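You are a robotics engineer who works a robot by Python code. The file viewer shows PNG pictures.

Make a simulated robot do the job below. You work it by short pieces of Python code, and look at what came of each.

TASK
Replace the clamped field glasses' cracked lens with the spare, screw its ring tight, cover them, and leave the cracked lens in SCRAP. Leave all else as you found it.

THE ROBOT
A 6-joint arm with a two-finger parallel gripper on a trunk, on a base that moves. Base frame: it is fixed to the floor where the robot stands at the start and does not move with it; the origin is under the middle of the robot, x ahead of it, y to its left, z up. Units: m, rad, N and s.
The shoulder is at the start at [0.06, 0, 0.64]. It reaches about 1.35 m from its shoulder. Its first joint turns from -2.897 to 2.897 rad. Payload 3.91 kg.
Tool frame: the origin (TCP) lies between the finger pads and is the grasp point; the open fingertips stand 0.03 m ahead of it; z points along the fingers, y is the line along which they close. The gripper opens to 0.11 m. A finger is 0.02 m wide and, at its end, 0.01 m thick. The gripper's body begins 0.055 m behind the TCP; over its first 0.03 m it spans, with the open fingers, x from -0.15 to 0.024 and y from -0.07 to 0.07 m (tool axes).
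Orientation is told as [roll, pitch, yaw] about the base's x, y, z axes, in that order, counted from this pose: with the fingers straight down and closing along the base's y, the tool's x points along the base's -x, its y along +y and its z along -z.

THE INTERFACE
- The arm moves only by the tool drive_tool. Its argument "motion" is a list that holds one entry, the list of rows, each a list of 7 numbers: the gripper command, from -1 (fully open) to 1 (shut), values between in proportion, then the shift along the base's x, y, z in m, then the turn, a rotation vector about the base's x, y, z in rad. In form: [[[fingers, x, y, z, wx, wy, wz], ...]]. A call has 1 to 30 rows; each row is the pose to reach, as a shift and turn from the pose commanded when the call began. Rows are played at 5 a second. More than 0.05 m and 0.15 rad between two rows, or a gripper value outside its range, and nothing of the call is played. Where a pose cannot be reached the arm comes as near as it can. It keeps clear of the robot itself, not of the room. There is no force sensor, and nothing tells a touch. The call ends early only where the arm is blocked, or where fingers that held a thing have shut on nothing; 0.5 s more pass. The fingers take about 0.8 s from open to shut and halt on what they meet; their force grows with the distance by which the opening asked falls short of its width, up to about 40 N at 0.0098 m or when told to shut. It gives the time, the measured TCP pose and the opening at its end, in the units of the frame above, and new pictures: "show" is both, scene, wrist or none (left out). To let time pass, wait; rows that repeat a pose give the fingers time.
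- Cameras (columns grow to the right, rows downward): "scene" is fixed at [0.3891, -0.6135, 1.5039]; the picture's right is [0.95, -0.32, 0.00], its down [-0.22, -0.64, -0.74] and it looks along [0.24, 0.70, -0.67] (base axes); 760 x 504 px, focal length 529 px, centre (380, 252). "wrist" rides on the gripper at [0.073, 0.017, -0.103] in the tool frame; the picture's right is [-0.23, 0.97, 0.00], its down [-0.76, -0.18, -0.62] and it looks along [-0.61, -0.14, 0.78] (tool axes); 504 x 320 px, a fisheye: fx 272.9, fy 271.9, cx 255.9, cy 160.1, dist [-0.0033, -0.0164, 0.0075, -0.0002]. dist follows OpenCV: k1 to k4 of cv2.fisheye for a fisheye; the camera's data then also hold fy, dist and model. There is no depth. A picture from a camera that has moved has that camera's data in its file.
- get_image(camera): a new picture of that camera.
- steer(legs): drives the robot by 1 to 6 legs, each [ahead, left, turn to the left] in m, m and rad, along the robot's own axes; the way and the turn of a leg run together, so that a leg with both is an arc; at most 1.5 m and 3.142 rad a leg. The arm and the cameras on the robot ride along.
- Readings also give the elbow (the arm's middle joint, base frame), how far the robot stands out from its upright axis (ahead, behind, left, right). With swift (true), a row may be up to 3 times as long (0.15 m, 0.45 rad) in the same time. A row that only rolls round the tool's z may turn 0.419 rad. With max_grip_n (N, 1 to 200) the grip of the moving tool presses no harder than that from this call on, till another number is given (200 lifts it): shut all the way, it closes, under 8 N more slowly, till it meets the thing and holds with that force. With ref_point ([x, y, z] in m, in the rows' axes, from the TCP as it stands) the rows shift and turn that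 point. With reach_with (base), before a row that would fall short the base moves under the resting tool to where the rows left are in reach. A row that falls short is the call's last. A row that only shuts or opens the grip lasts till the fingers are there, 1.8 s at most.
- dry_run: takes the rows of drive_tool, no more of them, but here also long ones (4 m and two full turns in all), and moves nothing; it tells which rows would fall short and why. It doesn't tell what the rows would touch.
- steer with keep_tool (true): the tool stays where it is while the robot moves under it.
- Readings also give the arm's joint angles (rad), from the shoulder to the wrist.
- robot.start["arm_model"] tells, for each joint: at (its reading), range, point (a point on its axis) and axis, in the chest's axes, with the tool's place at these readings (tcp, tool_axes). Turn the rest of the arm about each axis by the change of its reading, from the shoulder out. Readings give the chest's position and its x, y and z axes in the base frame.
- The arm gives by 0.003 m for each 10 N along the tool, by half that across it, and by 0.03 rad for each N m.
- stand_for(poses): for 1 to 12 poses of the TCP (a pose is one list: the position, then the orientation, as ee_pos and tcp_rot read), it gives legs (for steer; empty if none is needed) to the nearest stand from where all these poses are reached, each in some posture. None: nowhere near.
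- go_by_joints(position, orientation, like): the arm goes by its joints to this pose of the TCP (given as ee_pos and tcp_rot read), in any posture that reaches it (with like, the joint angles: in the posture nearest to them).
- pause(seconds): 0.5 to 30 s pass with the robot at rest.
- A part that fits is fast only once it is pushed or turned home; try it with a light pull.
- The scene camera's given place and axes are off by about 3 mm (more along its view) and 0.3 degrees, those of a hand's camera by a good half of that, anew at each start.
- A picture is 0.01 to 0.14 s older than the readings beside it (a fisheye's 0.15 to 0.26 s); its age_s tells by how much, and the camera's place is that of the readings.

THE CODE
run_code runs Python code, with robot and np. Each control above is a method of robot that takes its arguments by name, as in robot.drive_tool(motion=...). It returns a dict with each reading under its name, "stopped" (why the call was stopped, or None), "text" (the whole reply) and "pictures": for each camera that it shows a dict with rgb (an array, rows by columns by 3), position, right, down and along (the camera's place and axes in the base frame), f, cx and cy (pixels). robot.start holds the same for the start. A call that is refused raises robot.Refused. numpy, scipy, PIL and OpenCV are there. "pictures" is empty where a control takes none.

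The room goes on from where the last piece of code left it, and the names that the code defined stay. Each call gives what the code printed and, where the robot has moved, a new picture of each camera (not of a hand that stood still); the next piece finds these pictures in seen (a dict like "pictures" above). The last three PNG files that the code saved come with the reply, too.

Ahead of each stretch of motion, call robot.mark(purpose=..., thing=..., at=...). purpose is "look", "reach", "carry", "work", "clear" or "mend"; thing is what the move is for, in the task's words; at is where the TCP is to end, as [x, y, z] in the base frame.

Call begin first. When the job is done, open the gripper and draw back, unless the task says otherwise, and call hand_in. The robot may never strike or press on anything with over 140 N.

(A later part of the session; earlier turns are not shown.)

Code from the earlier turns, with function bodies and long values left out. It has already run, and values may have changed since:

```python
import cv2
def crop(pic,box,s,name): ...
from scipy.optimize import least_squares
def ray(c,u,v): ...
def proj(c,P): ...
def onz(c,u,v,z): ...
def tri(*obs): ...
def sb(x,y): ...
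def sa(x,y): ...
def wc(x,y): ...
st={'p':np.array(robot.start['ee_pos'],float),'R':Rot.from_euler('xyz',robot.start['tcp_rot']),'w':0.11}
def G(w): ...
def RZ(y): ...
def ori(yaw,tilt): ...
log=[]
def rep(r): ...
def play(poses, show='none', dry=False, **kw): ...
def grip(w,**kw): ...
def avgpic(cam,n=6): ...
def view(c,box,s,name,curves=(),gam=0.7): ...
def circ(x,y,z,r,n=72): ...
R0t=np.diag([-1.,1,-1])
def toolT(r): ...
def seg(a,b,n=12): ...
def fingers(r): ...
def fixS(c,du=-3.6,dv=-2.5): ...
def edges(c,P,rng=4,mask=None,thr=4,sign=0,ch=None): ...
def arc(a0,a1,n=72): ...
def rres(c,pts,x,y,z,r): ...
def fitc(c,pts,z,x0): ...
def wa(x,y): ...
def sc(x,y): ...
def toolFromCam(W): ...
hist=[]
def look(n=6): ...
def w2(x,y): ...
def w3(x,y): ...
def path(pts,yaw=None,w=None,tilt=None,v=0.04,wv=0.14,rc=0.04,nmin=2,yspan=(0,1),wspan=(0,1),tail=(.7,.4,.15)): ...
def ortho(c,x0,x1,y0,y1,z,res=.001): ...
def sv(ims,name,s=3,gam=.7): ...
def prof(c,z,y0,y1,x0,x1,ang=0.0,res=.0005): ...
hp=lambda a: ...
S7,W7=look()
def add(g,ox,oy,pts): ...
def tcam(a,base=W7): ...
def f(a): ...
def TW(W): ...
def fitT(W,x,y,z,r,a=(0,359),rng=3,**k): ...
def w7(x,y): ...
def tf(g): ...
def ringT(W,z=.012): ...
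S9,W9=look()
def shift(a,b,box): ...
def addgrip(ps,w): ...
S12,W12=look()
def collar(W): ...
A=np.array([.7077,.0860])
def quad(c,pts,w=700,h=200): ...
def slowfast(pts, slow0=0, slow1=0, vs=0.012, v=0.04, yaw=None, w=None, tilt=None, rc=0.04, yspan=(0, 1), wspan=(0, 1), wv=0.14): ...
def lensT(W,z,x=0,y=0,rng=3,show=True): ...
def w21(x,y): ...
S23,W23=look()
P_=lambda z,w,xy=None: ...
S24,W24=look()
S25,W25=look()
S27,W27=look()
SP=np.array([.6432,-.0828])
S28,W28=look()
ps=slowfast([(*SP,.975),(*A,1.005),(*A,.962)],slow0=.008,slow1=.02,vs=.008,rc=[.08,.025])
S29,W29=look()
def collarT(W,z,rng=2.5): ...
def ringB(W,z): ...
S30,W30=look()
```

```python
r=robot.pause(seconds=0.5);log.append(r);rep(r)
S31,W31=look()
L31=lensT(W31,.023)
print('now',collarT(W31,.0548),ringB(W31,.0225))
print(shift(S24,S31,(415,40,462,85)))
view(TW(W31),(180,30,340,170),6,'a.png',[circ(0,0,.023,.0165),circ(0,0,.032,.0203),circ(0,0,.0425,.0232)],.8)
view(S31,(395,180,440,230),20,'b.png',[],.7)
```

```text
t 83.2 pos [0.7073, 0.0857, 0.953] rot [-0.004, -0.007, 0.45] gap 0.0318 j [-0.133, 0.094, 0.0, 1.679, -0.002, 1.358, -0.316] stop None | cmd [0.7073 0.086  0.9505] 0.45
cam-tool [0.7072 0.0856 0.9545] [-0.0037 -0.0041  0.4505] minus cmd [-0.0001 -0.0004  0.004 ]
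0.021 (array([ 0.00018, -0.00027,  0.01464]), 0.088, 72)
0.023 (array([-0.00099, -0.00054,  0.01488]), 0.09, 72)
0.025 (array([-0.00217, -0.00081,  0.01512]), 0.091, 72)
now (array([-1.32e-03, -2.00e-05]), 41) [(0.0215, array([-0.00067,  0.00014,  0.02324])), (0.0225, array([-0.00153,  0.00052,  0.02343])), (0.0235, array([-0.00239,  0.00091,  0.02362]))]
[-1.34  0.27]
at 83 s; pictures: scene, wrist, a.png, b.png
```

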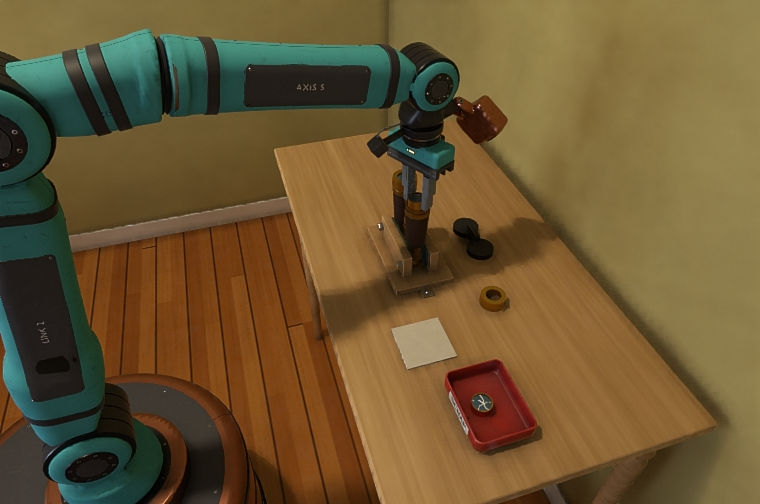

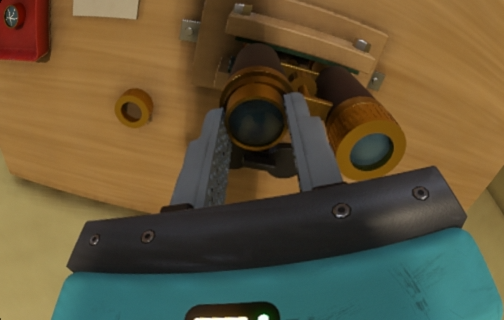

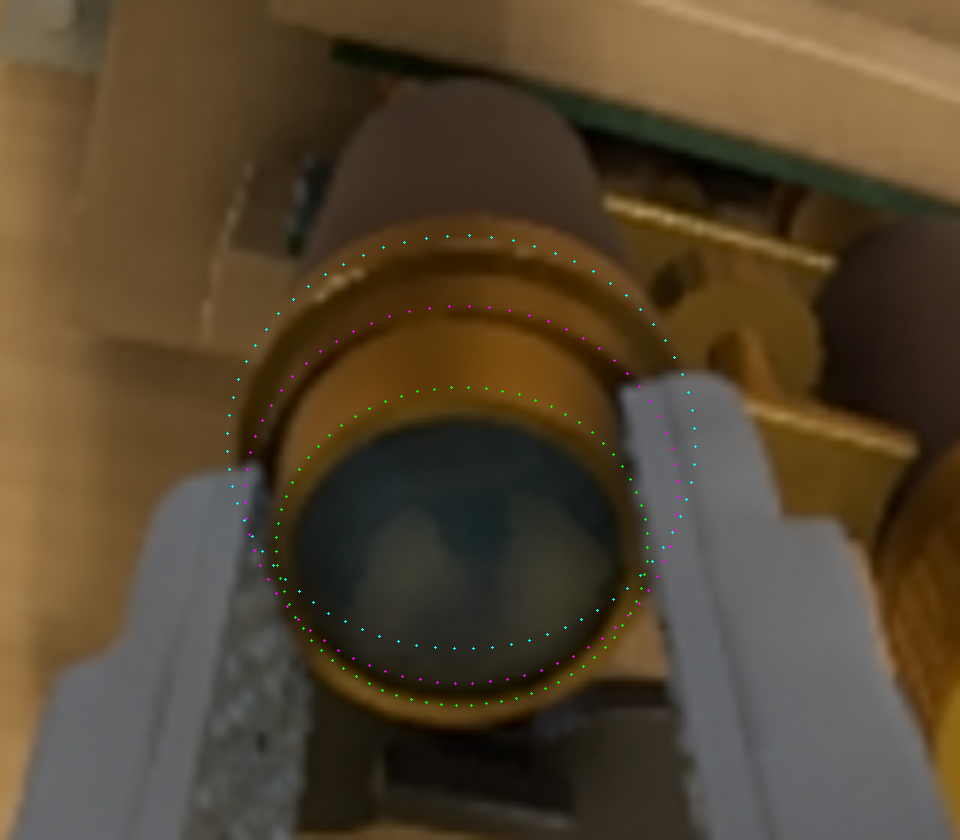

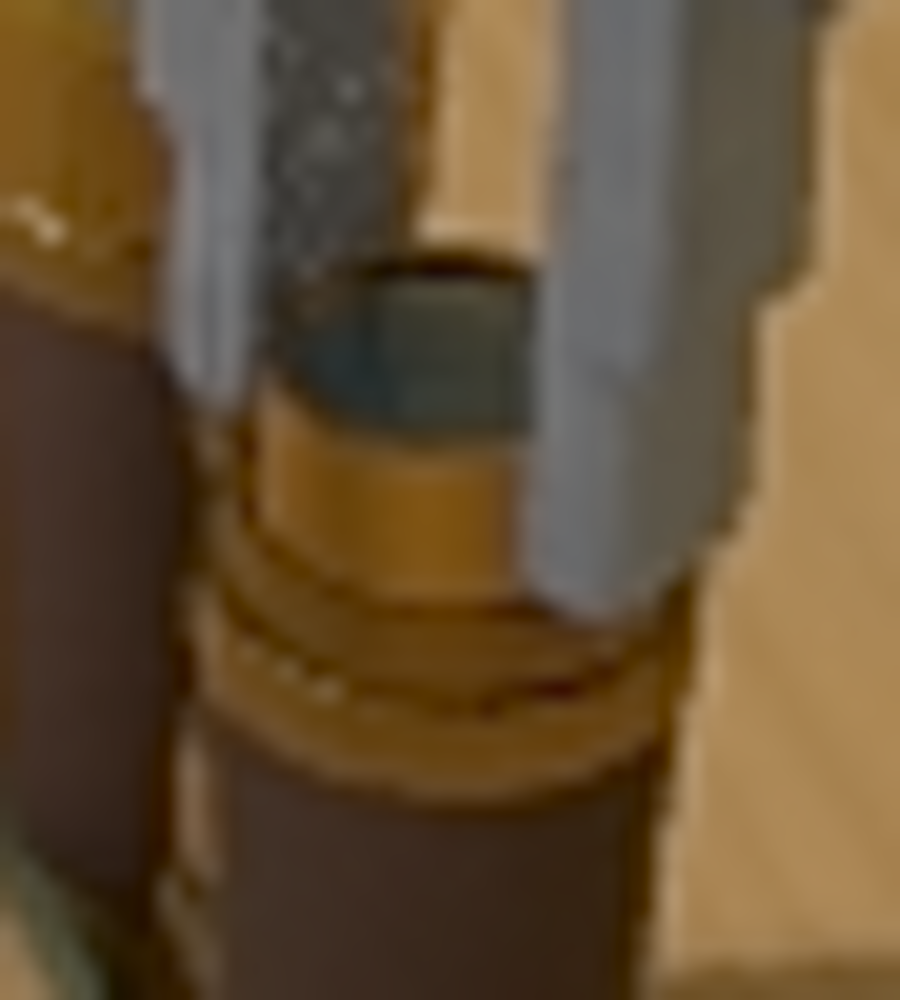

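```python
xy=(.7089,.0866)
r=play([P_(.9512,0.,(.7081,.0863)),P_(.9510,0.,xy),P_(.9500,0.,xy),P_(.9492,0.,xy),P_(.9490,0.,xy)])
S32,W32=look()
L32=lensT(W32,.020)
print('now',collarT(W32,.052),ringB(W32,.0195))
view(TW(W32),(180,30,340,170),6,'a.png',[],.8)
view(S32,(395,180,440,230),20,'b.png',[],.7)
```

```text
t 84.3 pos [0.7081, 0.0873, 0.9498] rot [-0.002, -0.007, 0.45] gap 0.0318 j [-0.133, 0.098, 0.0, 1.681, 0.0, 1.353, -0.316] stop None | cmd [0.7089 0.0866 0.949 ] 0.45
cam-tool [0.7093 0.0868 0.9506] [-0.002  -0.0064  0.4504] minus cmd [0.0004 0.0002 0.0016]
0.018 (array([0.00186, 0.0001 , 0.01432]), 0.093, 72)
0.02 (array([ 0.00069, -0.00018,  0.01456]), 0.094, 72)
0.022 (array([-0.00048, -0.00045,  0.0148 ]), 0.096, 72)
now (array([0.00083, 0.00035]), 41) [(0.0185, array([ 0.00239, -0.00024,  0.02303])), (0.0195, array([0.00153, 0.00016, 0.02322])), (0.0205, array([0.00067, 0.00055, 0.02341]))]
at 84 s; pictures: scene, wrist, a.png, b.png
```

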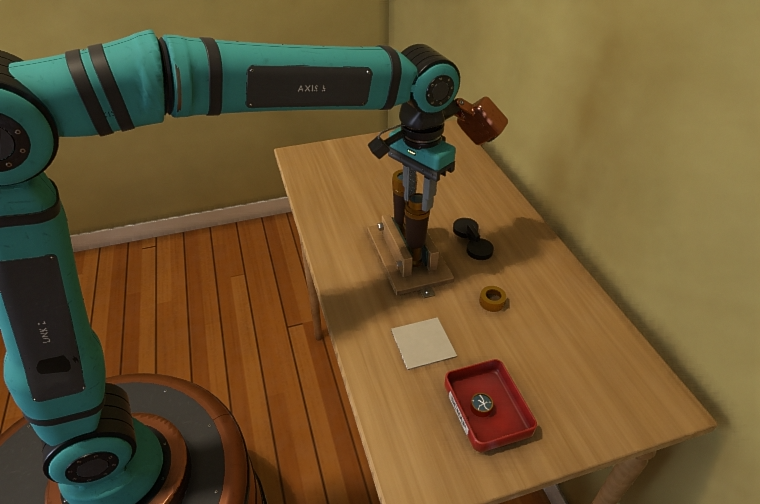

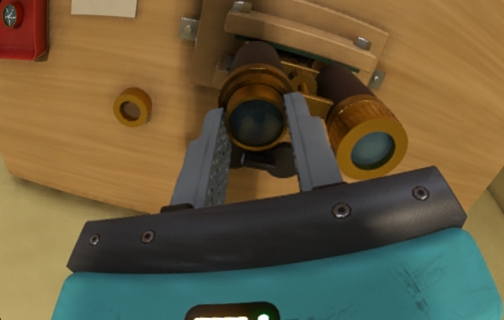

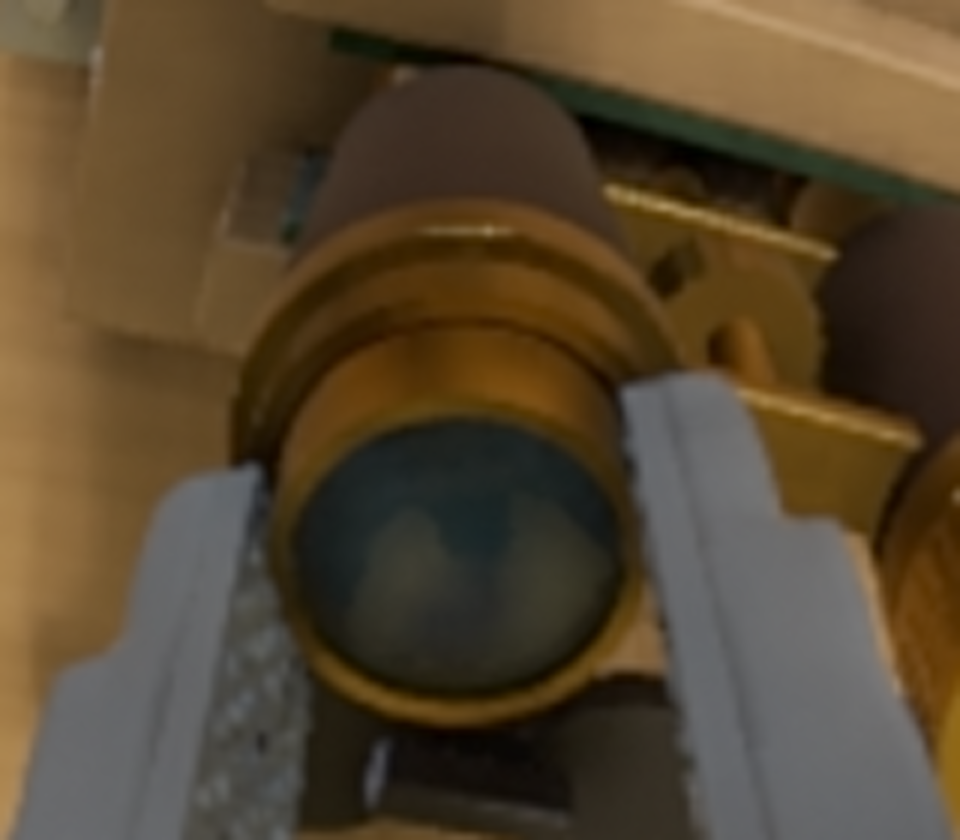

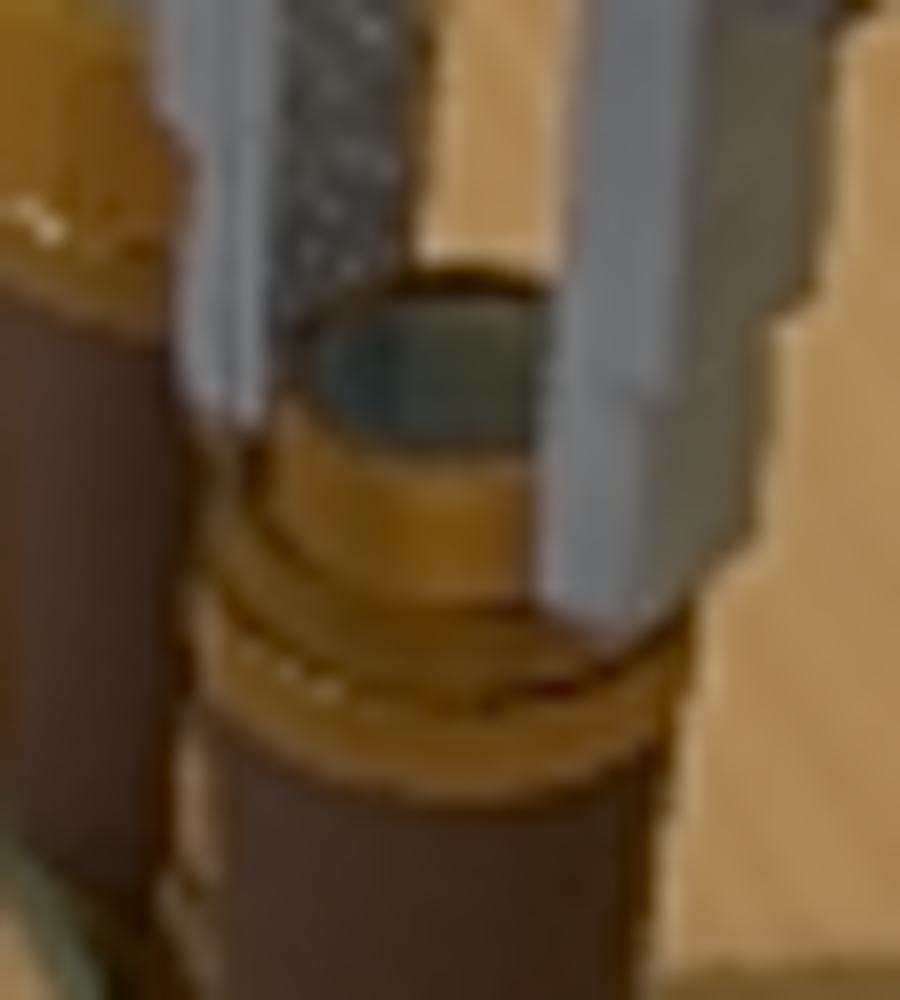

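```python
robot.mark(purpose='clear',thing="spare lens",at=st['p'].tolist())
r=grip(0.050)
S33,W33=look()
L33=lensT(W33,.021)
print('now',collarT(W33,.052),ringB(W33,.0195))
print('ref',lensT(W23,.021,show=False),collarT(W23,.052),ringB(W23,.0195))
view(TW(W33),(180,40,340,180),7,'a.png',[],.7)
view(S33,(395,180,440,230),20,'b.png',[circ(.708,.086,.918,.0203),circ(.708,.086,.928,.0165)],.7)
```

```text
t 84.9 pos [0.7087, 0.0858, 0.9506] rot [-0.002, -0.007, 0.45] gap 0.0502 j [-0.131, 0.099, 0.0, 1.679, 0.0, 1.353, -0.318] stop None | cmd [0.7089 0.0866 0.949 ] 0.45
cam-tool [0.7103 0.0868 0.95  ] [-0.0005 -0.0049  0.45  ] minus cmd [0.0014 0.0002 0.001 ]
0.019 (array([0.00256, 0.00118, 0.01407]), 0.149, 72)
0.021 (array([0.00141, 0.00093, 0.0143 ]), 0.151, 72)
0.023 (array([0.00025, 0.00068, 0.01453]), 0.153, 72)
now (array([0.00044, 0.0008 ]), 41) [(0.0185, array([0.0015 , 0.00189, 0.02224])), (0.0195, array([0.00063, 0.0023 , 0.02242])), (0.0205, array([-0.00023,  0.00271,  0.0226 ]))]
ref [-0.00065 -0.00011  0.01453] (array([-0.00116, -0.00021]), 41) [(0.0185, array([-0.00033,  0.00281,  0.02105])), (0.0195, array([-0.00121,  0.00322,  0.02123])), (0.0205, array([-0.00209,  0.00364,  0.0214 ]))]
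at 85 s; pictures: scene, wrist, a.png, b.png
```

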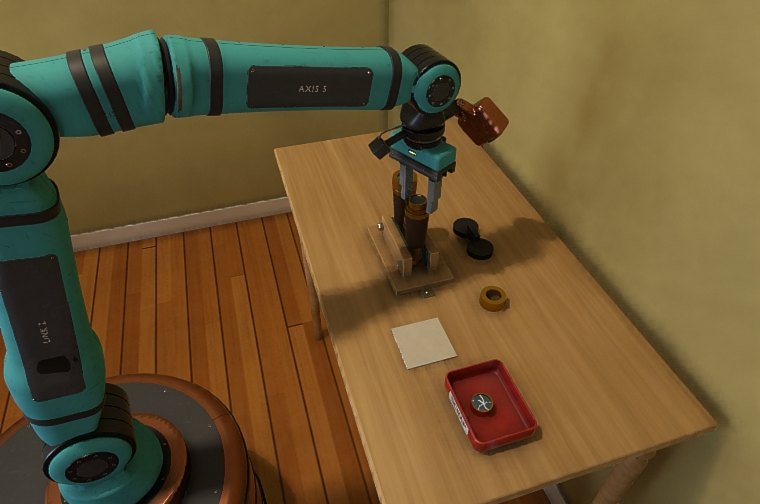

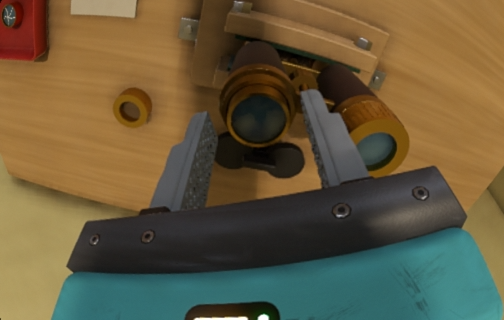

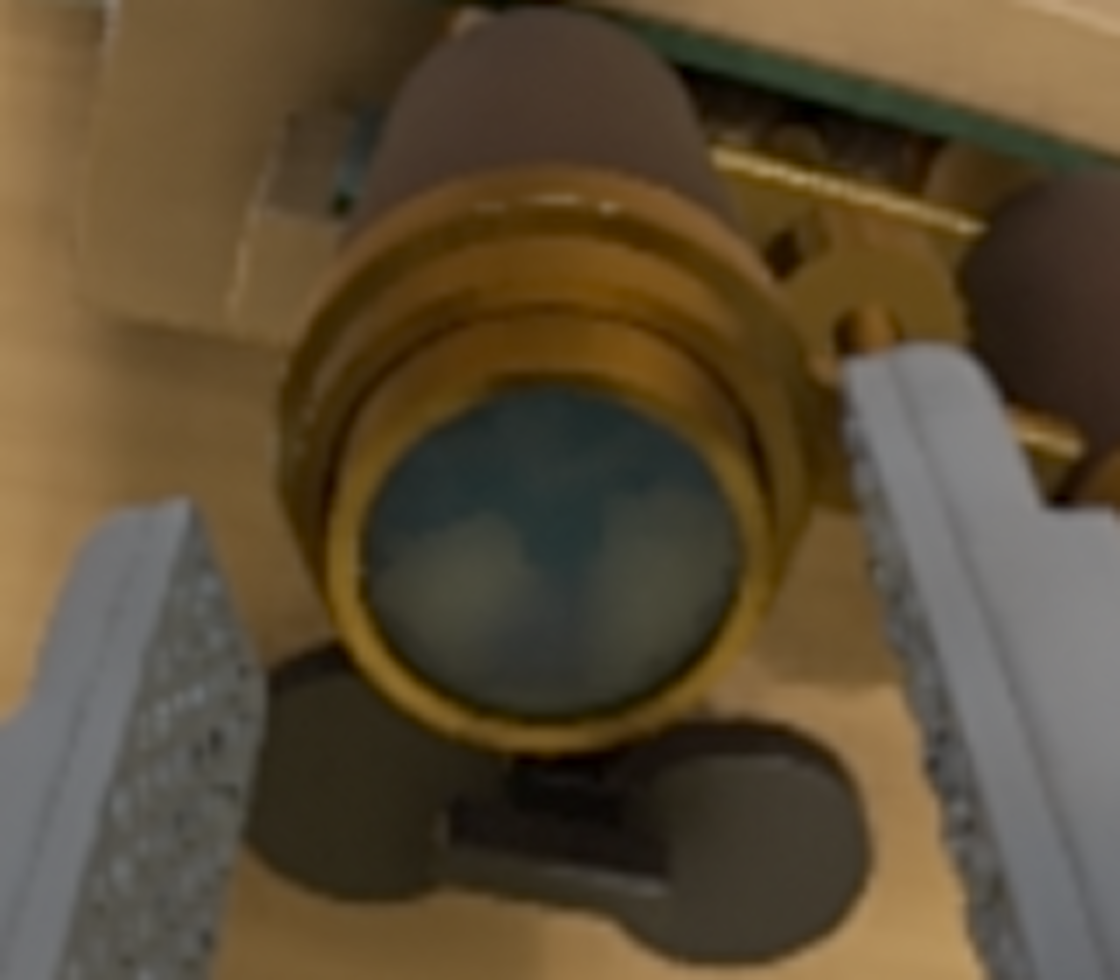

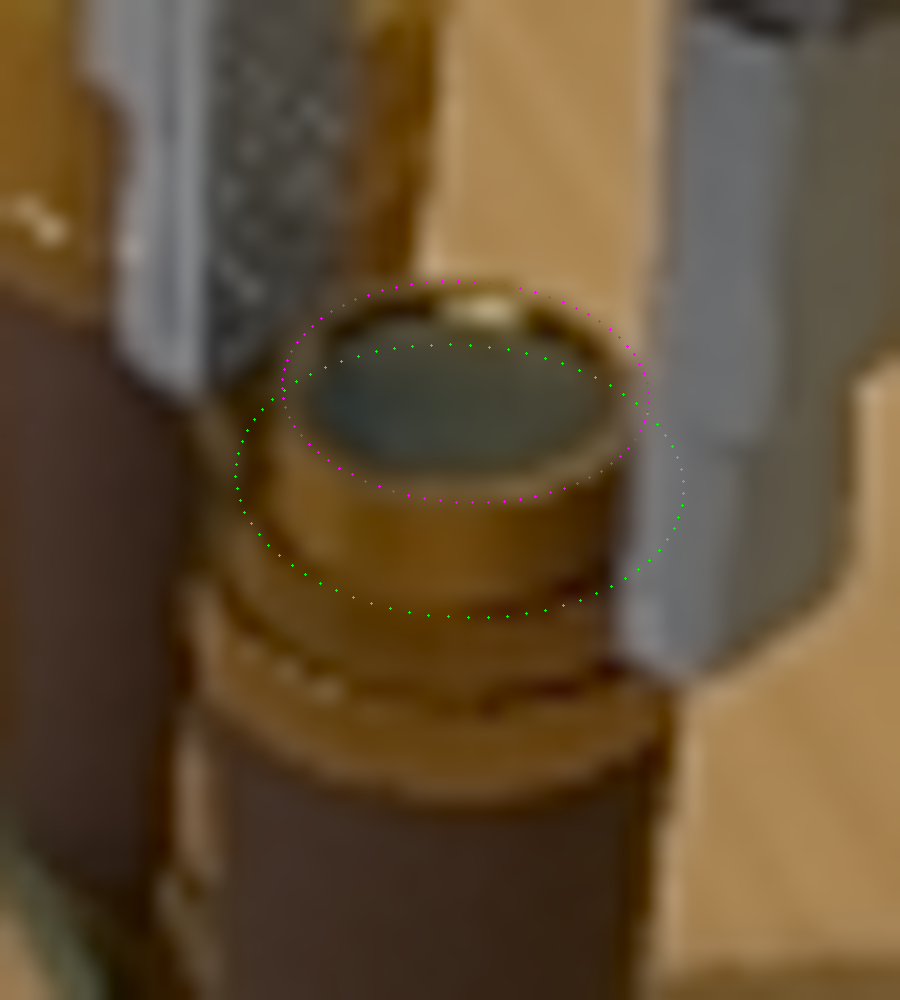

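```python
RP2=np.array([.8102,-.050,.7925])
robot.mark(purpose='reach',thing="lens ring",at=RP2.tolist())
ps=slowfast([(*st['p'][:2],1.0),(RP2[0],RP2[1],.985),RP2],slow0=.015,slow1=.025,w=.062,wspan=(.15,.6),yaw=1.40,yspan=(.08,.8),rc=[.025,.07])
r=play(ps)
S34,W34=look()
ringT(W34,.0135)
view(TW(W34),(130,0,390,230),4,'a.png',[circ(0,0,.0135,.0233),circ(0,0,.0135,.0145)],.8)
view(S34,(460,250,540,330),10,'b.png',fingers(r),.7)
```

```text
t 88.4 pos [0.812, -0.0496, 0.8088] rot [0.022, -0.012, 1.395] gap 0.0608 j [0.07, 0.325, 0.0, 1.644, 0.014, 1.192, -1.473] stop None | cmd [ 0.8102 -0.05    0.7925] 1.4
cam-tool [ 0.8117 -0.0501  0.8101] [ 0.0233 -0.0093  1.3969] minus cmd [ 0.0015 -0.0001  0.0176]
Traceback (most recent call last):
  File "code20", line 11, in ringT
    for zz in (z-.002,z,z+.002): print(round(zz,4),fitc(TW(W),e,zz,[0,0,.014]),fitc(TW(W),e2,zz,[0,0,.023]))
                                                                               ~~~~^^^^^^^^^^^^^^^^^^^^^^^^
  File "code7", line 25, in fitc
    f=least_squares(lambda a:rres(c,pts,a[0],a[1],z,a[2])*1000,x0,loss='soft_l1',f_scale=.2); return f.x.round(5),round(float(np.std(f.fun)),3),len(pts)
  File "code7", line 25, in <lambda>
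    f=least_squares(lambda a:rres(c,pts,a[0],a[1],z,a[2])*1000,x0,loss='soft_l1',f_scale=.2); return f.x.round(5),round(float(np.std(f.fun)),3),len(pts)
                             ~~~~^^^^^^^^^^^^^^^^^^^^^^^^
  File "code7", line 23, in rres
    Q=np.array([onz(c,u,v,z) for u,v in pts]); return np.hypot(Q[:,0]-x,Q[:,1]-y)-r
                                                               ~^^^^^
IndexError: too many indices for array: array is 1-dimensional, but 2 were indexed
at 88 s; pictures: scene, wrist
```

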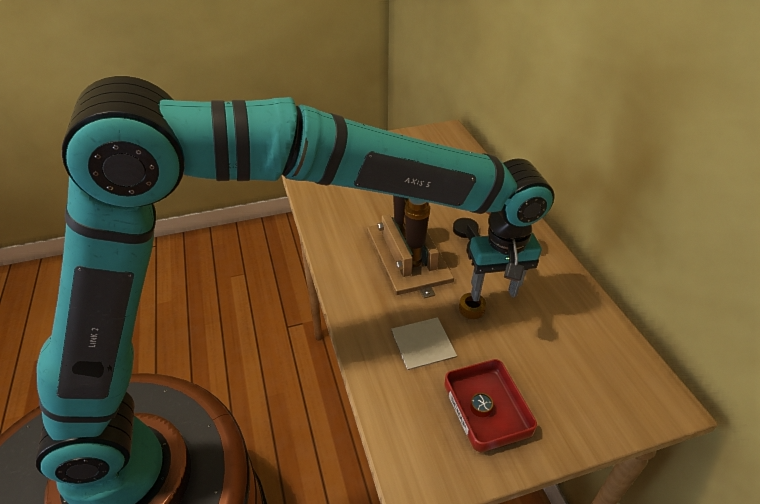

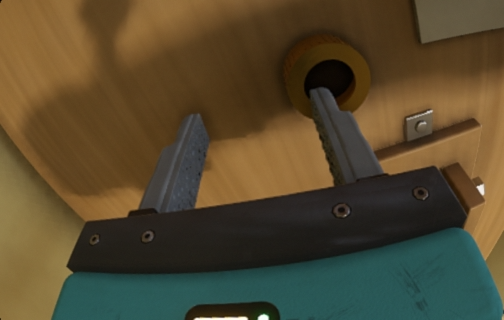

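```python
for q in ps: print(q[0].round(4),round(q[1],3),round(q[3],4))
view(W34,(230,0,430,160),5,'c.png',[],.8)
robot.mark(purpose='mend',thing="lens ring",at=[RP2[0],RP2[1],.828])
r=play(slowfast([(RP2[0],RP2[1],.828)],slow0=.04,w=.07,wspan=(.7,1)))
S35,W35=look()
view(W35,(130,0,430,200),4,'a.png',[circ(.77,-.055,.779,.0233)],.8)
view(S35,(440,250,540,340),9,'b.png',[circ(.77,-.055,.779,.0233)]+fingers(r),.7)
```

```text
[0.7089 0.0866 0.9554] 0.45 0.05
[0.7089 0.0866 0.9674] 0.45 0.05
[0.7102 0.0849 0.9871] 0.478 0.05
[0.7261 0.0634 0.9975] 0.586 0.0509
[0.7491 0.0324 0.994 ] 0.721 0.0536
[0.7721 0.0014 0.9904] 0.855 0.0563
[ 0.7937 -0.0278  0.9778] 0.99 0.059
[ 0.8073 -0.0461  0.9472] 1.125 0.0618
[ 0.8102 -0.05    0.909 ] 1.259 0.062
[ 0.8102 -0.05    0.8706] 1.393 0.062
[ 0.8102 -0.05    0.8394] 1.4 0.062
[ 0.8102 -0.05    0.8198] 1.4 0.062
[ 0.8102 -0.05    0.8078] 1.4 0.062
[ 0.8102 -0.05    0.7978] 1.4 0.062
[ 0.8102 -0.05    0.7938] 1.4 0.062
[ 0.8102 -0.05    0.7925] 1.4 0.062
t 90.1 pos [0.8092, -0.0506, 0.8291] rot [-0.001, -0.005, 1.397] gap 0.0704 j [0.068, 0.3, 0.0, 1.639, 0.005, 1.197, -1.468] stop None | cmd [ 0.8102 -0.05    0.828 ] 1.4
cam-tool [ 0.8106 -0.051   0.8303] [ 0.0014 -0.0026  1.3984] minus cmd [ 0.0004 -0.001   0.0023]
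at 90 s; pictures: scene, wrist, c.png, a.png, b.png
```

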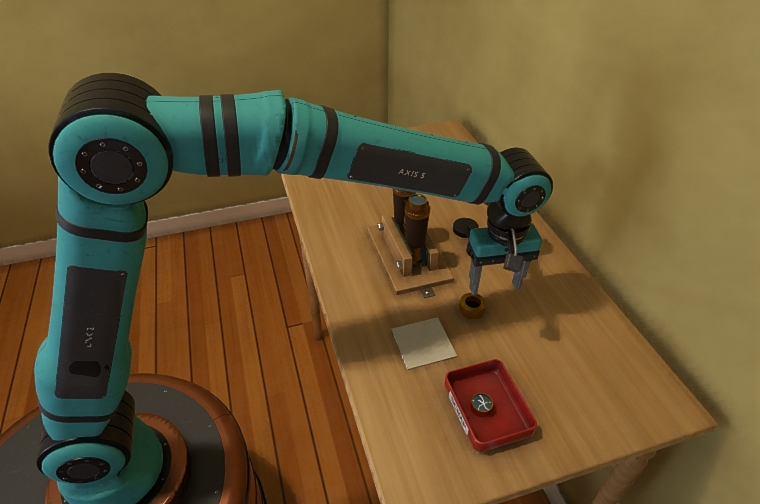

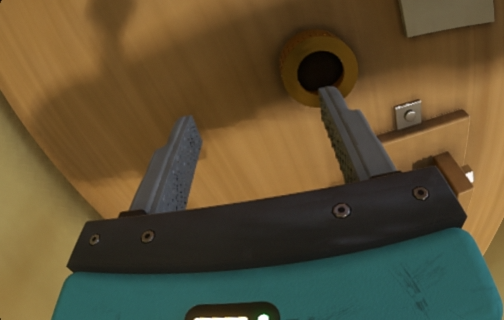

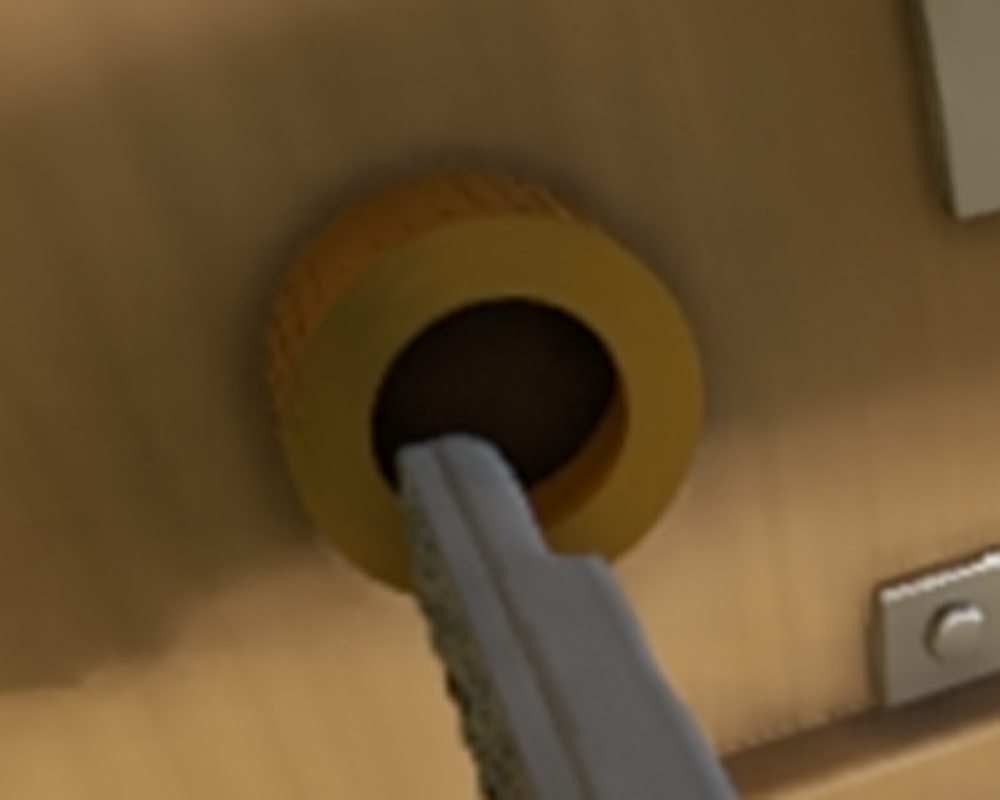

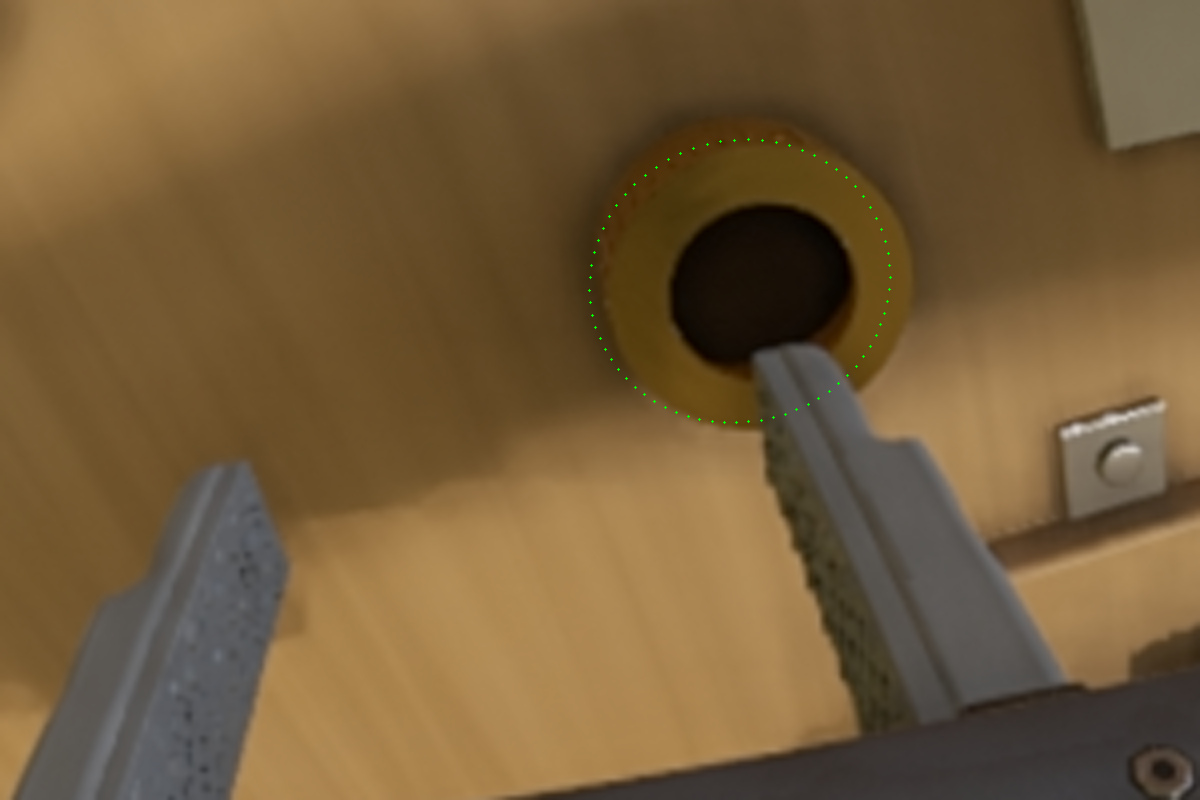

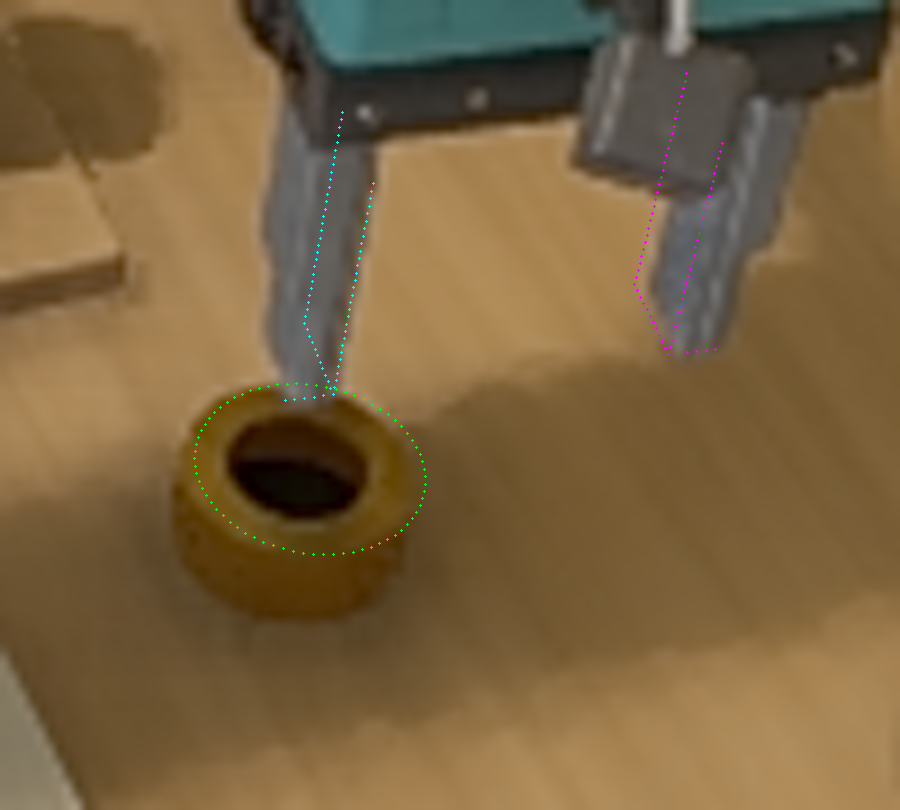

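```python
e=edges(W35,circ(.7672,-.055,.779,.0236),3,arc(130,250)|arc(40,80))
ei=edges(W35,circ(.7672,-.055,.779,.0146),3,arc(170,60),sign=1)
for z in (.779,.781): print(z,fitc(W35,e,z,[.767,-.055,.023]),fitc(W35,ei,z,[.767,-.055,.014]))
print(onz(S35,440+298/9-.45,250+468/9-.45,.779),onz(S33,493.3,294.7,.779))
def Stool(S,r):
    t,R=toolT(r);c=dict(S);c.update(position=R.T@(S['position']-t),right=R.T@S['right'],down=R.T@S['down'],along=R.T@S['along']);return c
g=np.stack(np.meshgrid(np.arange(-.22,-.06,.004),np.arange(-.1,.1,.004),np.arange(-.2,-.02,.004),indexing='ij'),-1).reshape(-1,3)
polys={id(S7):[(326,135),(357,111),(368,118),(381,150),(350,170),(330,160)],id(S9):[(323,143),(340,119),(356,119),(362,160),(332,167)],id(S12):[(456,115),(486,98),(508,124),(503,135),(485,148),(460,128)],id(S27):[(457,232),(490,225),(511,255),(500,266),(477,270),(458,250)]}
ok=np.ones(len(g),bool)
for h in hist:
    if id(h['S']) in polys:
        m=np.zeros((504,760),np.uint8);cv2.fillPoly(m,[np.int32(polys[id(h['S'])])],1);m=cv2.dilate(m,np.ones((5,5),np.uint8))
        uv=proj(Stool(h['S'],h['r']),g).round().astype(int);ok&=m[uv[:,1].clip(0,503),uv[:,0].clip(0,759)]>0
print(g[ok].min(0),g[ok].max(0))
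BR=g[ok]
for yw in (1.4,1.2):
    Pw=BR@(RZ(yw).as_matrix()@R0t).T+[.767,-.055,.7925]
    print(yw,Pw.min(0).round(3),np.hypot(*(Pw[:,:2]-A).T).min()-.023)
view(S35,(395,180,440,230),20,'b.png',[circ(.708,.086,.918,.0203),circ(.708,.086,.928,.0165)],.7)
```

```text
0.779 (array([ 0.76722, -0.05312,  0.0238 ]), 0.766, 34) (array([ 0.76734, -0.05321,  0.01458]), 0.113, 51)
0.781 (array([ 0.76741, -0.05399,  0.02349]), 0.756, 34) (array([ 0.76752, -0.05407,  0.01439]), 0.112, 51)
[ 0.76767566 -0.05446621  0.779     ] [ 0.81165593 -0.05154719  0.779     ]
[-0.164 -0.084 -0.144] [-0.088  0.024 -0.048]
1.4 [0.763 0.017 0.84 ] 0.035409006280611575
1.2 [ 0.787 -0.003  0.84 ] 0.05958575619459517
at 90 s; pictures: b.png
```

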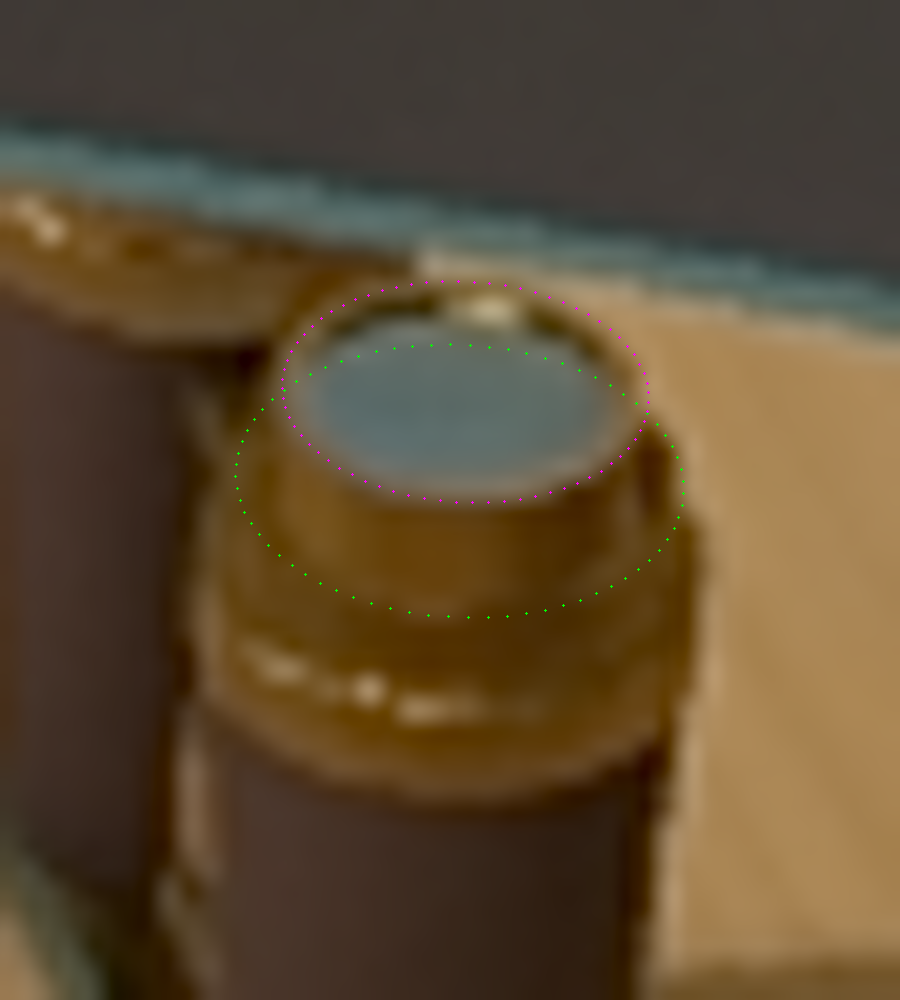

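```python
RP3=np.array([.7668,-.0530,.7925])
robot.mark(purpose='reach',thing="lens ring",at=RP3.tolist())
r=play(slowfast([(RP3[0],RP3[1],.828),(RP3[0],RP3[1],.818)],slow1=.01,v=.02))
S36,W36=look()
view(TW(W36),(130,0,390,230),4,'a.png',[circ(0,0,.040,.0233),circ(0,0,.040,.0145)],.8)
view(S36,(440,250,540,340),9,'b.png',[circ(*RP3[:2],.779,.0233)]+fingers(r),.7)
ringT(W36,.040)
```

```text
t 91.7 pos [0.7671, -0.0538, 0.8193] rot [-0.001, -0.005, 1.397] gap 0.0704 j [0.077, 0.239, 0.0, 1.747, 0.005, 1.152, -1.477] stop None | cmd [ 0.7668 -0.053   0.818 ] 1.4
cam-tool [ 0.7685 -0.0536  0.8182] [-3.0000e-04 -2.7000e-03  1.3986e+00] minus cmd [ 0.0017 -0.0006  0.0002]
0.038 (array([0.00019, 0.00018, 0.01423]), 0.185, 72) (array([0.00036, 0.00021, 0.0229 ]), 0.116, 21)
0.04 (array([-8.400e-04, -5.000e-05,  1.443e-02]), 0.188, 72) (array([-6.600e-04, -2.000e-05,  2.323e-02]), 0.118, 21)
0.042 (array([-0.00187, -0.00029,  0.01463]), 0.19, 72) (array([-0.00169, -0.00025,  0.02356]), 0.119, 21)
at 92 s; pictures: scene, wrist, a.png, b.png
```

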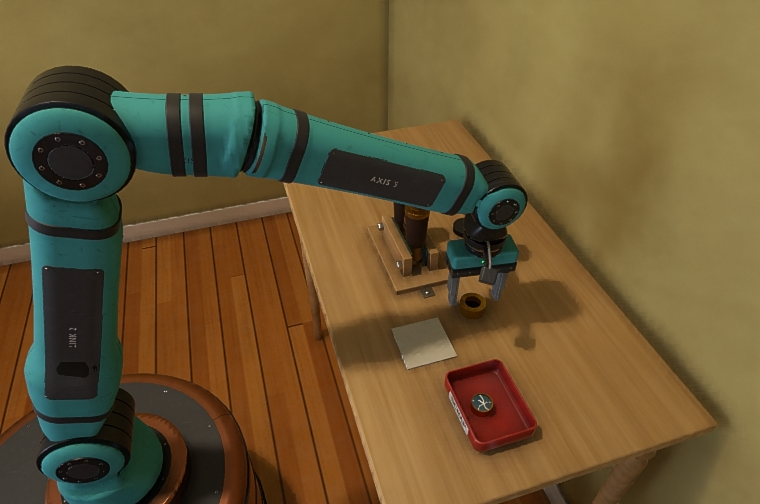

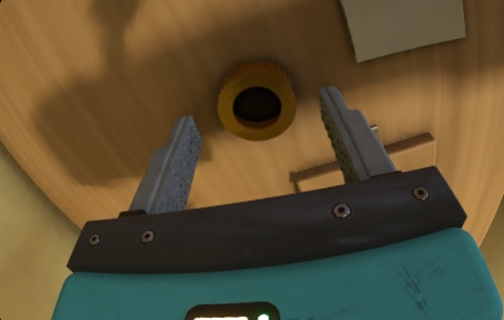

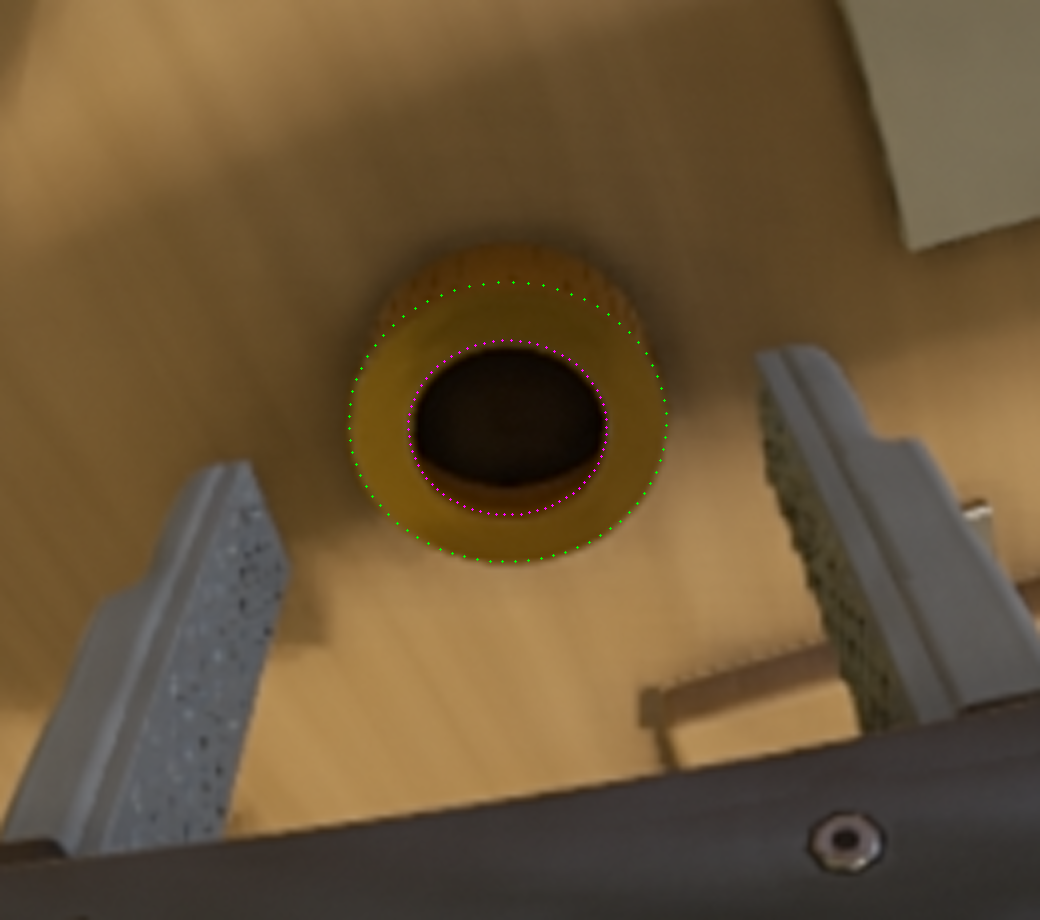

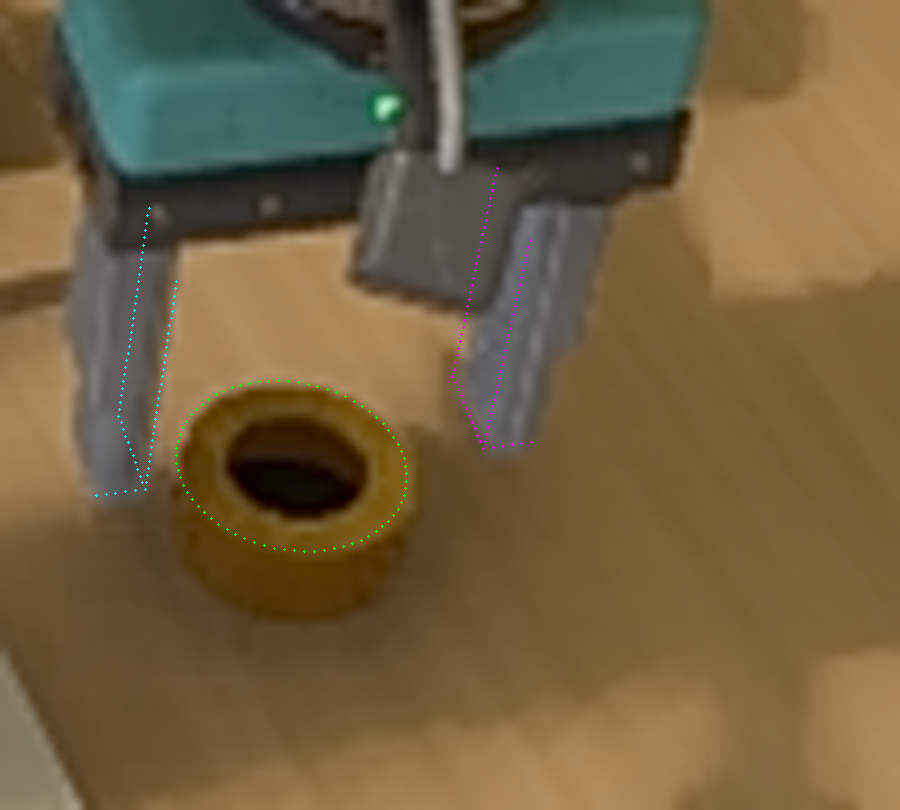

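```python
RP3=np.array([.7669,-.0527,.7922])
r=play(addgrip(slowfast([RP3],slow1=.03,w=.06),0.0),max_grip_n=200)
S37,W37=look()
view(TW(W37),(130,0,390,230),4,'a.png',[circ(0,0,.0135,.0233),circ(0,0,.0135,.0145)],.8)
view(S37,(440,250,540,340),9,'b.png',fingers(r),.7)
ringT(W37,.0135)
```

```text
t 94.1 pos [0.7651, -0.0534, 0.7939] rot [0.004, -0.005, 1.397] gap 0.0459 j [0.077, 0.255, 0.0, 1.775, 0.005, 1.112, -1.477] stop None | cmd [ 0.7669 -0.0527  0.7922] 1.4
cam-tool [ 0.768  -0.0532  0.794 ] [ 0.0035 -0.0046  1.4004] minus cmd [ 0.0011 -0.0005  0.0018]
0.0115 (array([0.00038, 0.00018, 0.01431]), 0.092, 72) (array([9.800e-04, 8.000e-05, 2.329e-02]), 0.113, 21)
0.0135 (array([-0.00088, -0.0001 ,  0.01456]), 0.093, 72) (array([-0.00027, -0.00021,  0.0237 ]), 0.115, 21)
0.0155 (array([-0.00215, -0.00039,  0.01481]), 0.095, 72) (array([-0.00153, -0.0005 ,  0.02411]), 0.117, 21)
at 94 s; pictures: scene, wrist, a.png, b.png
```

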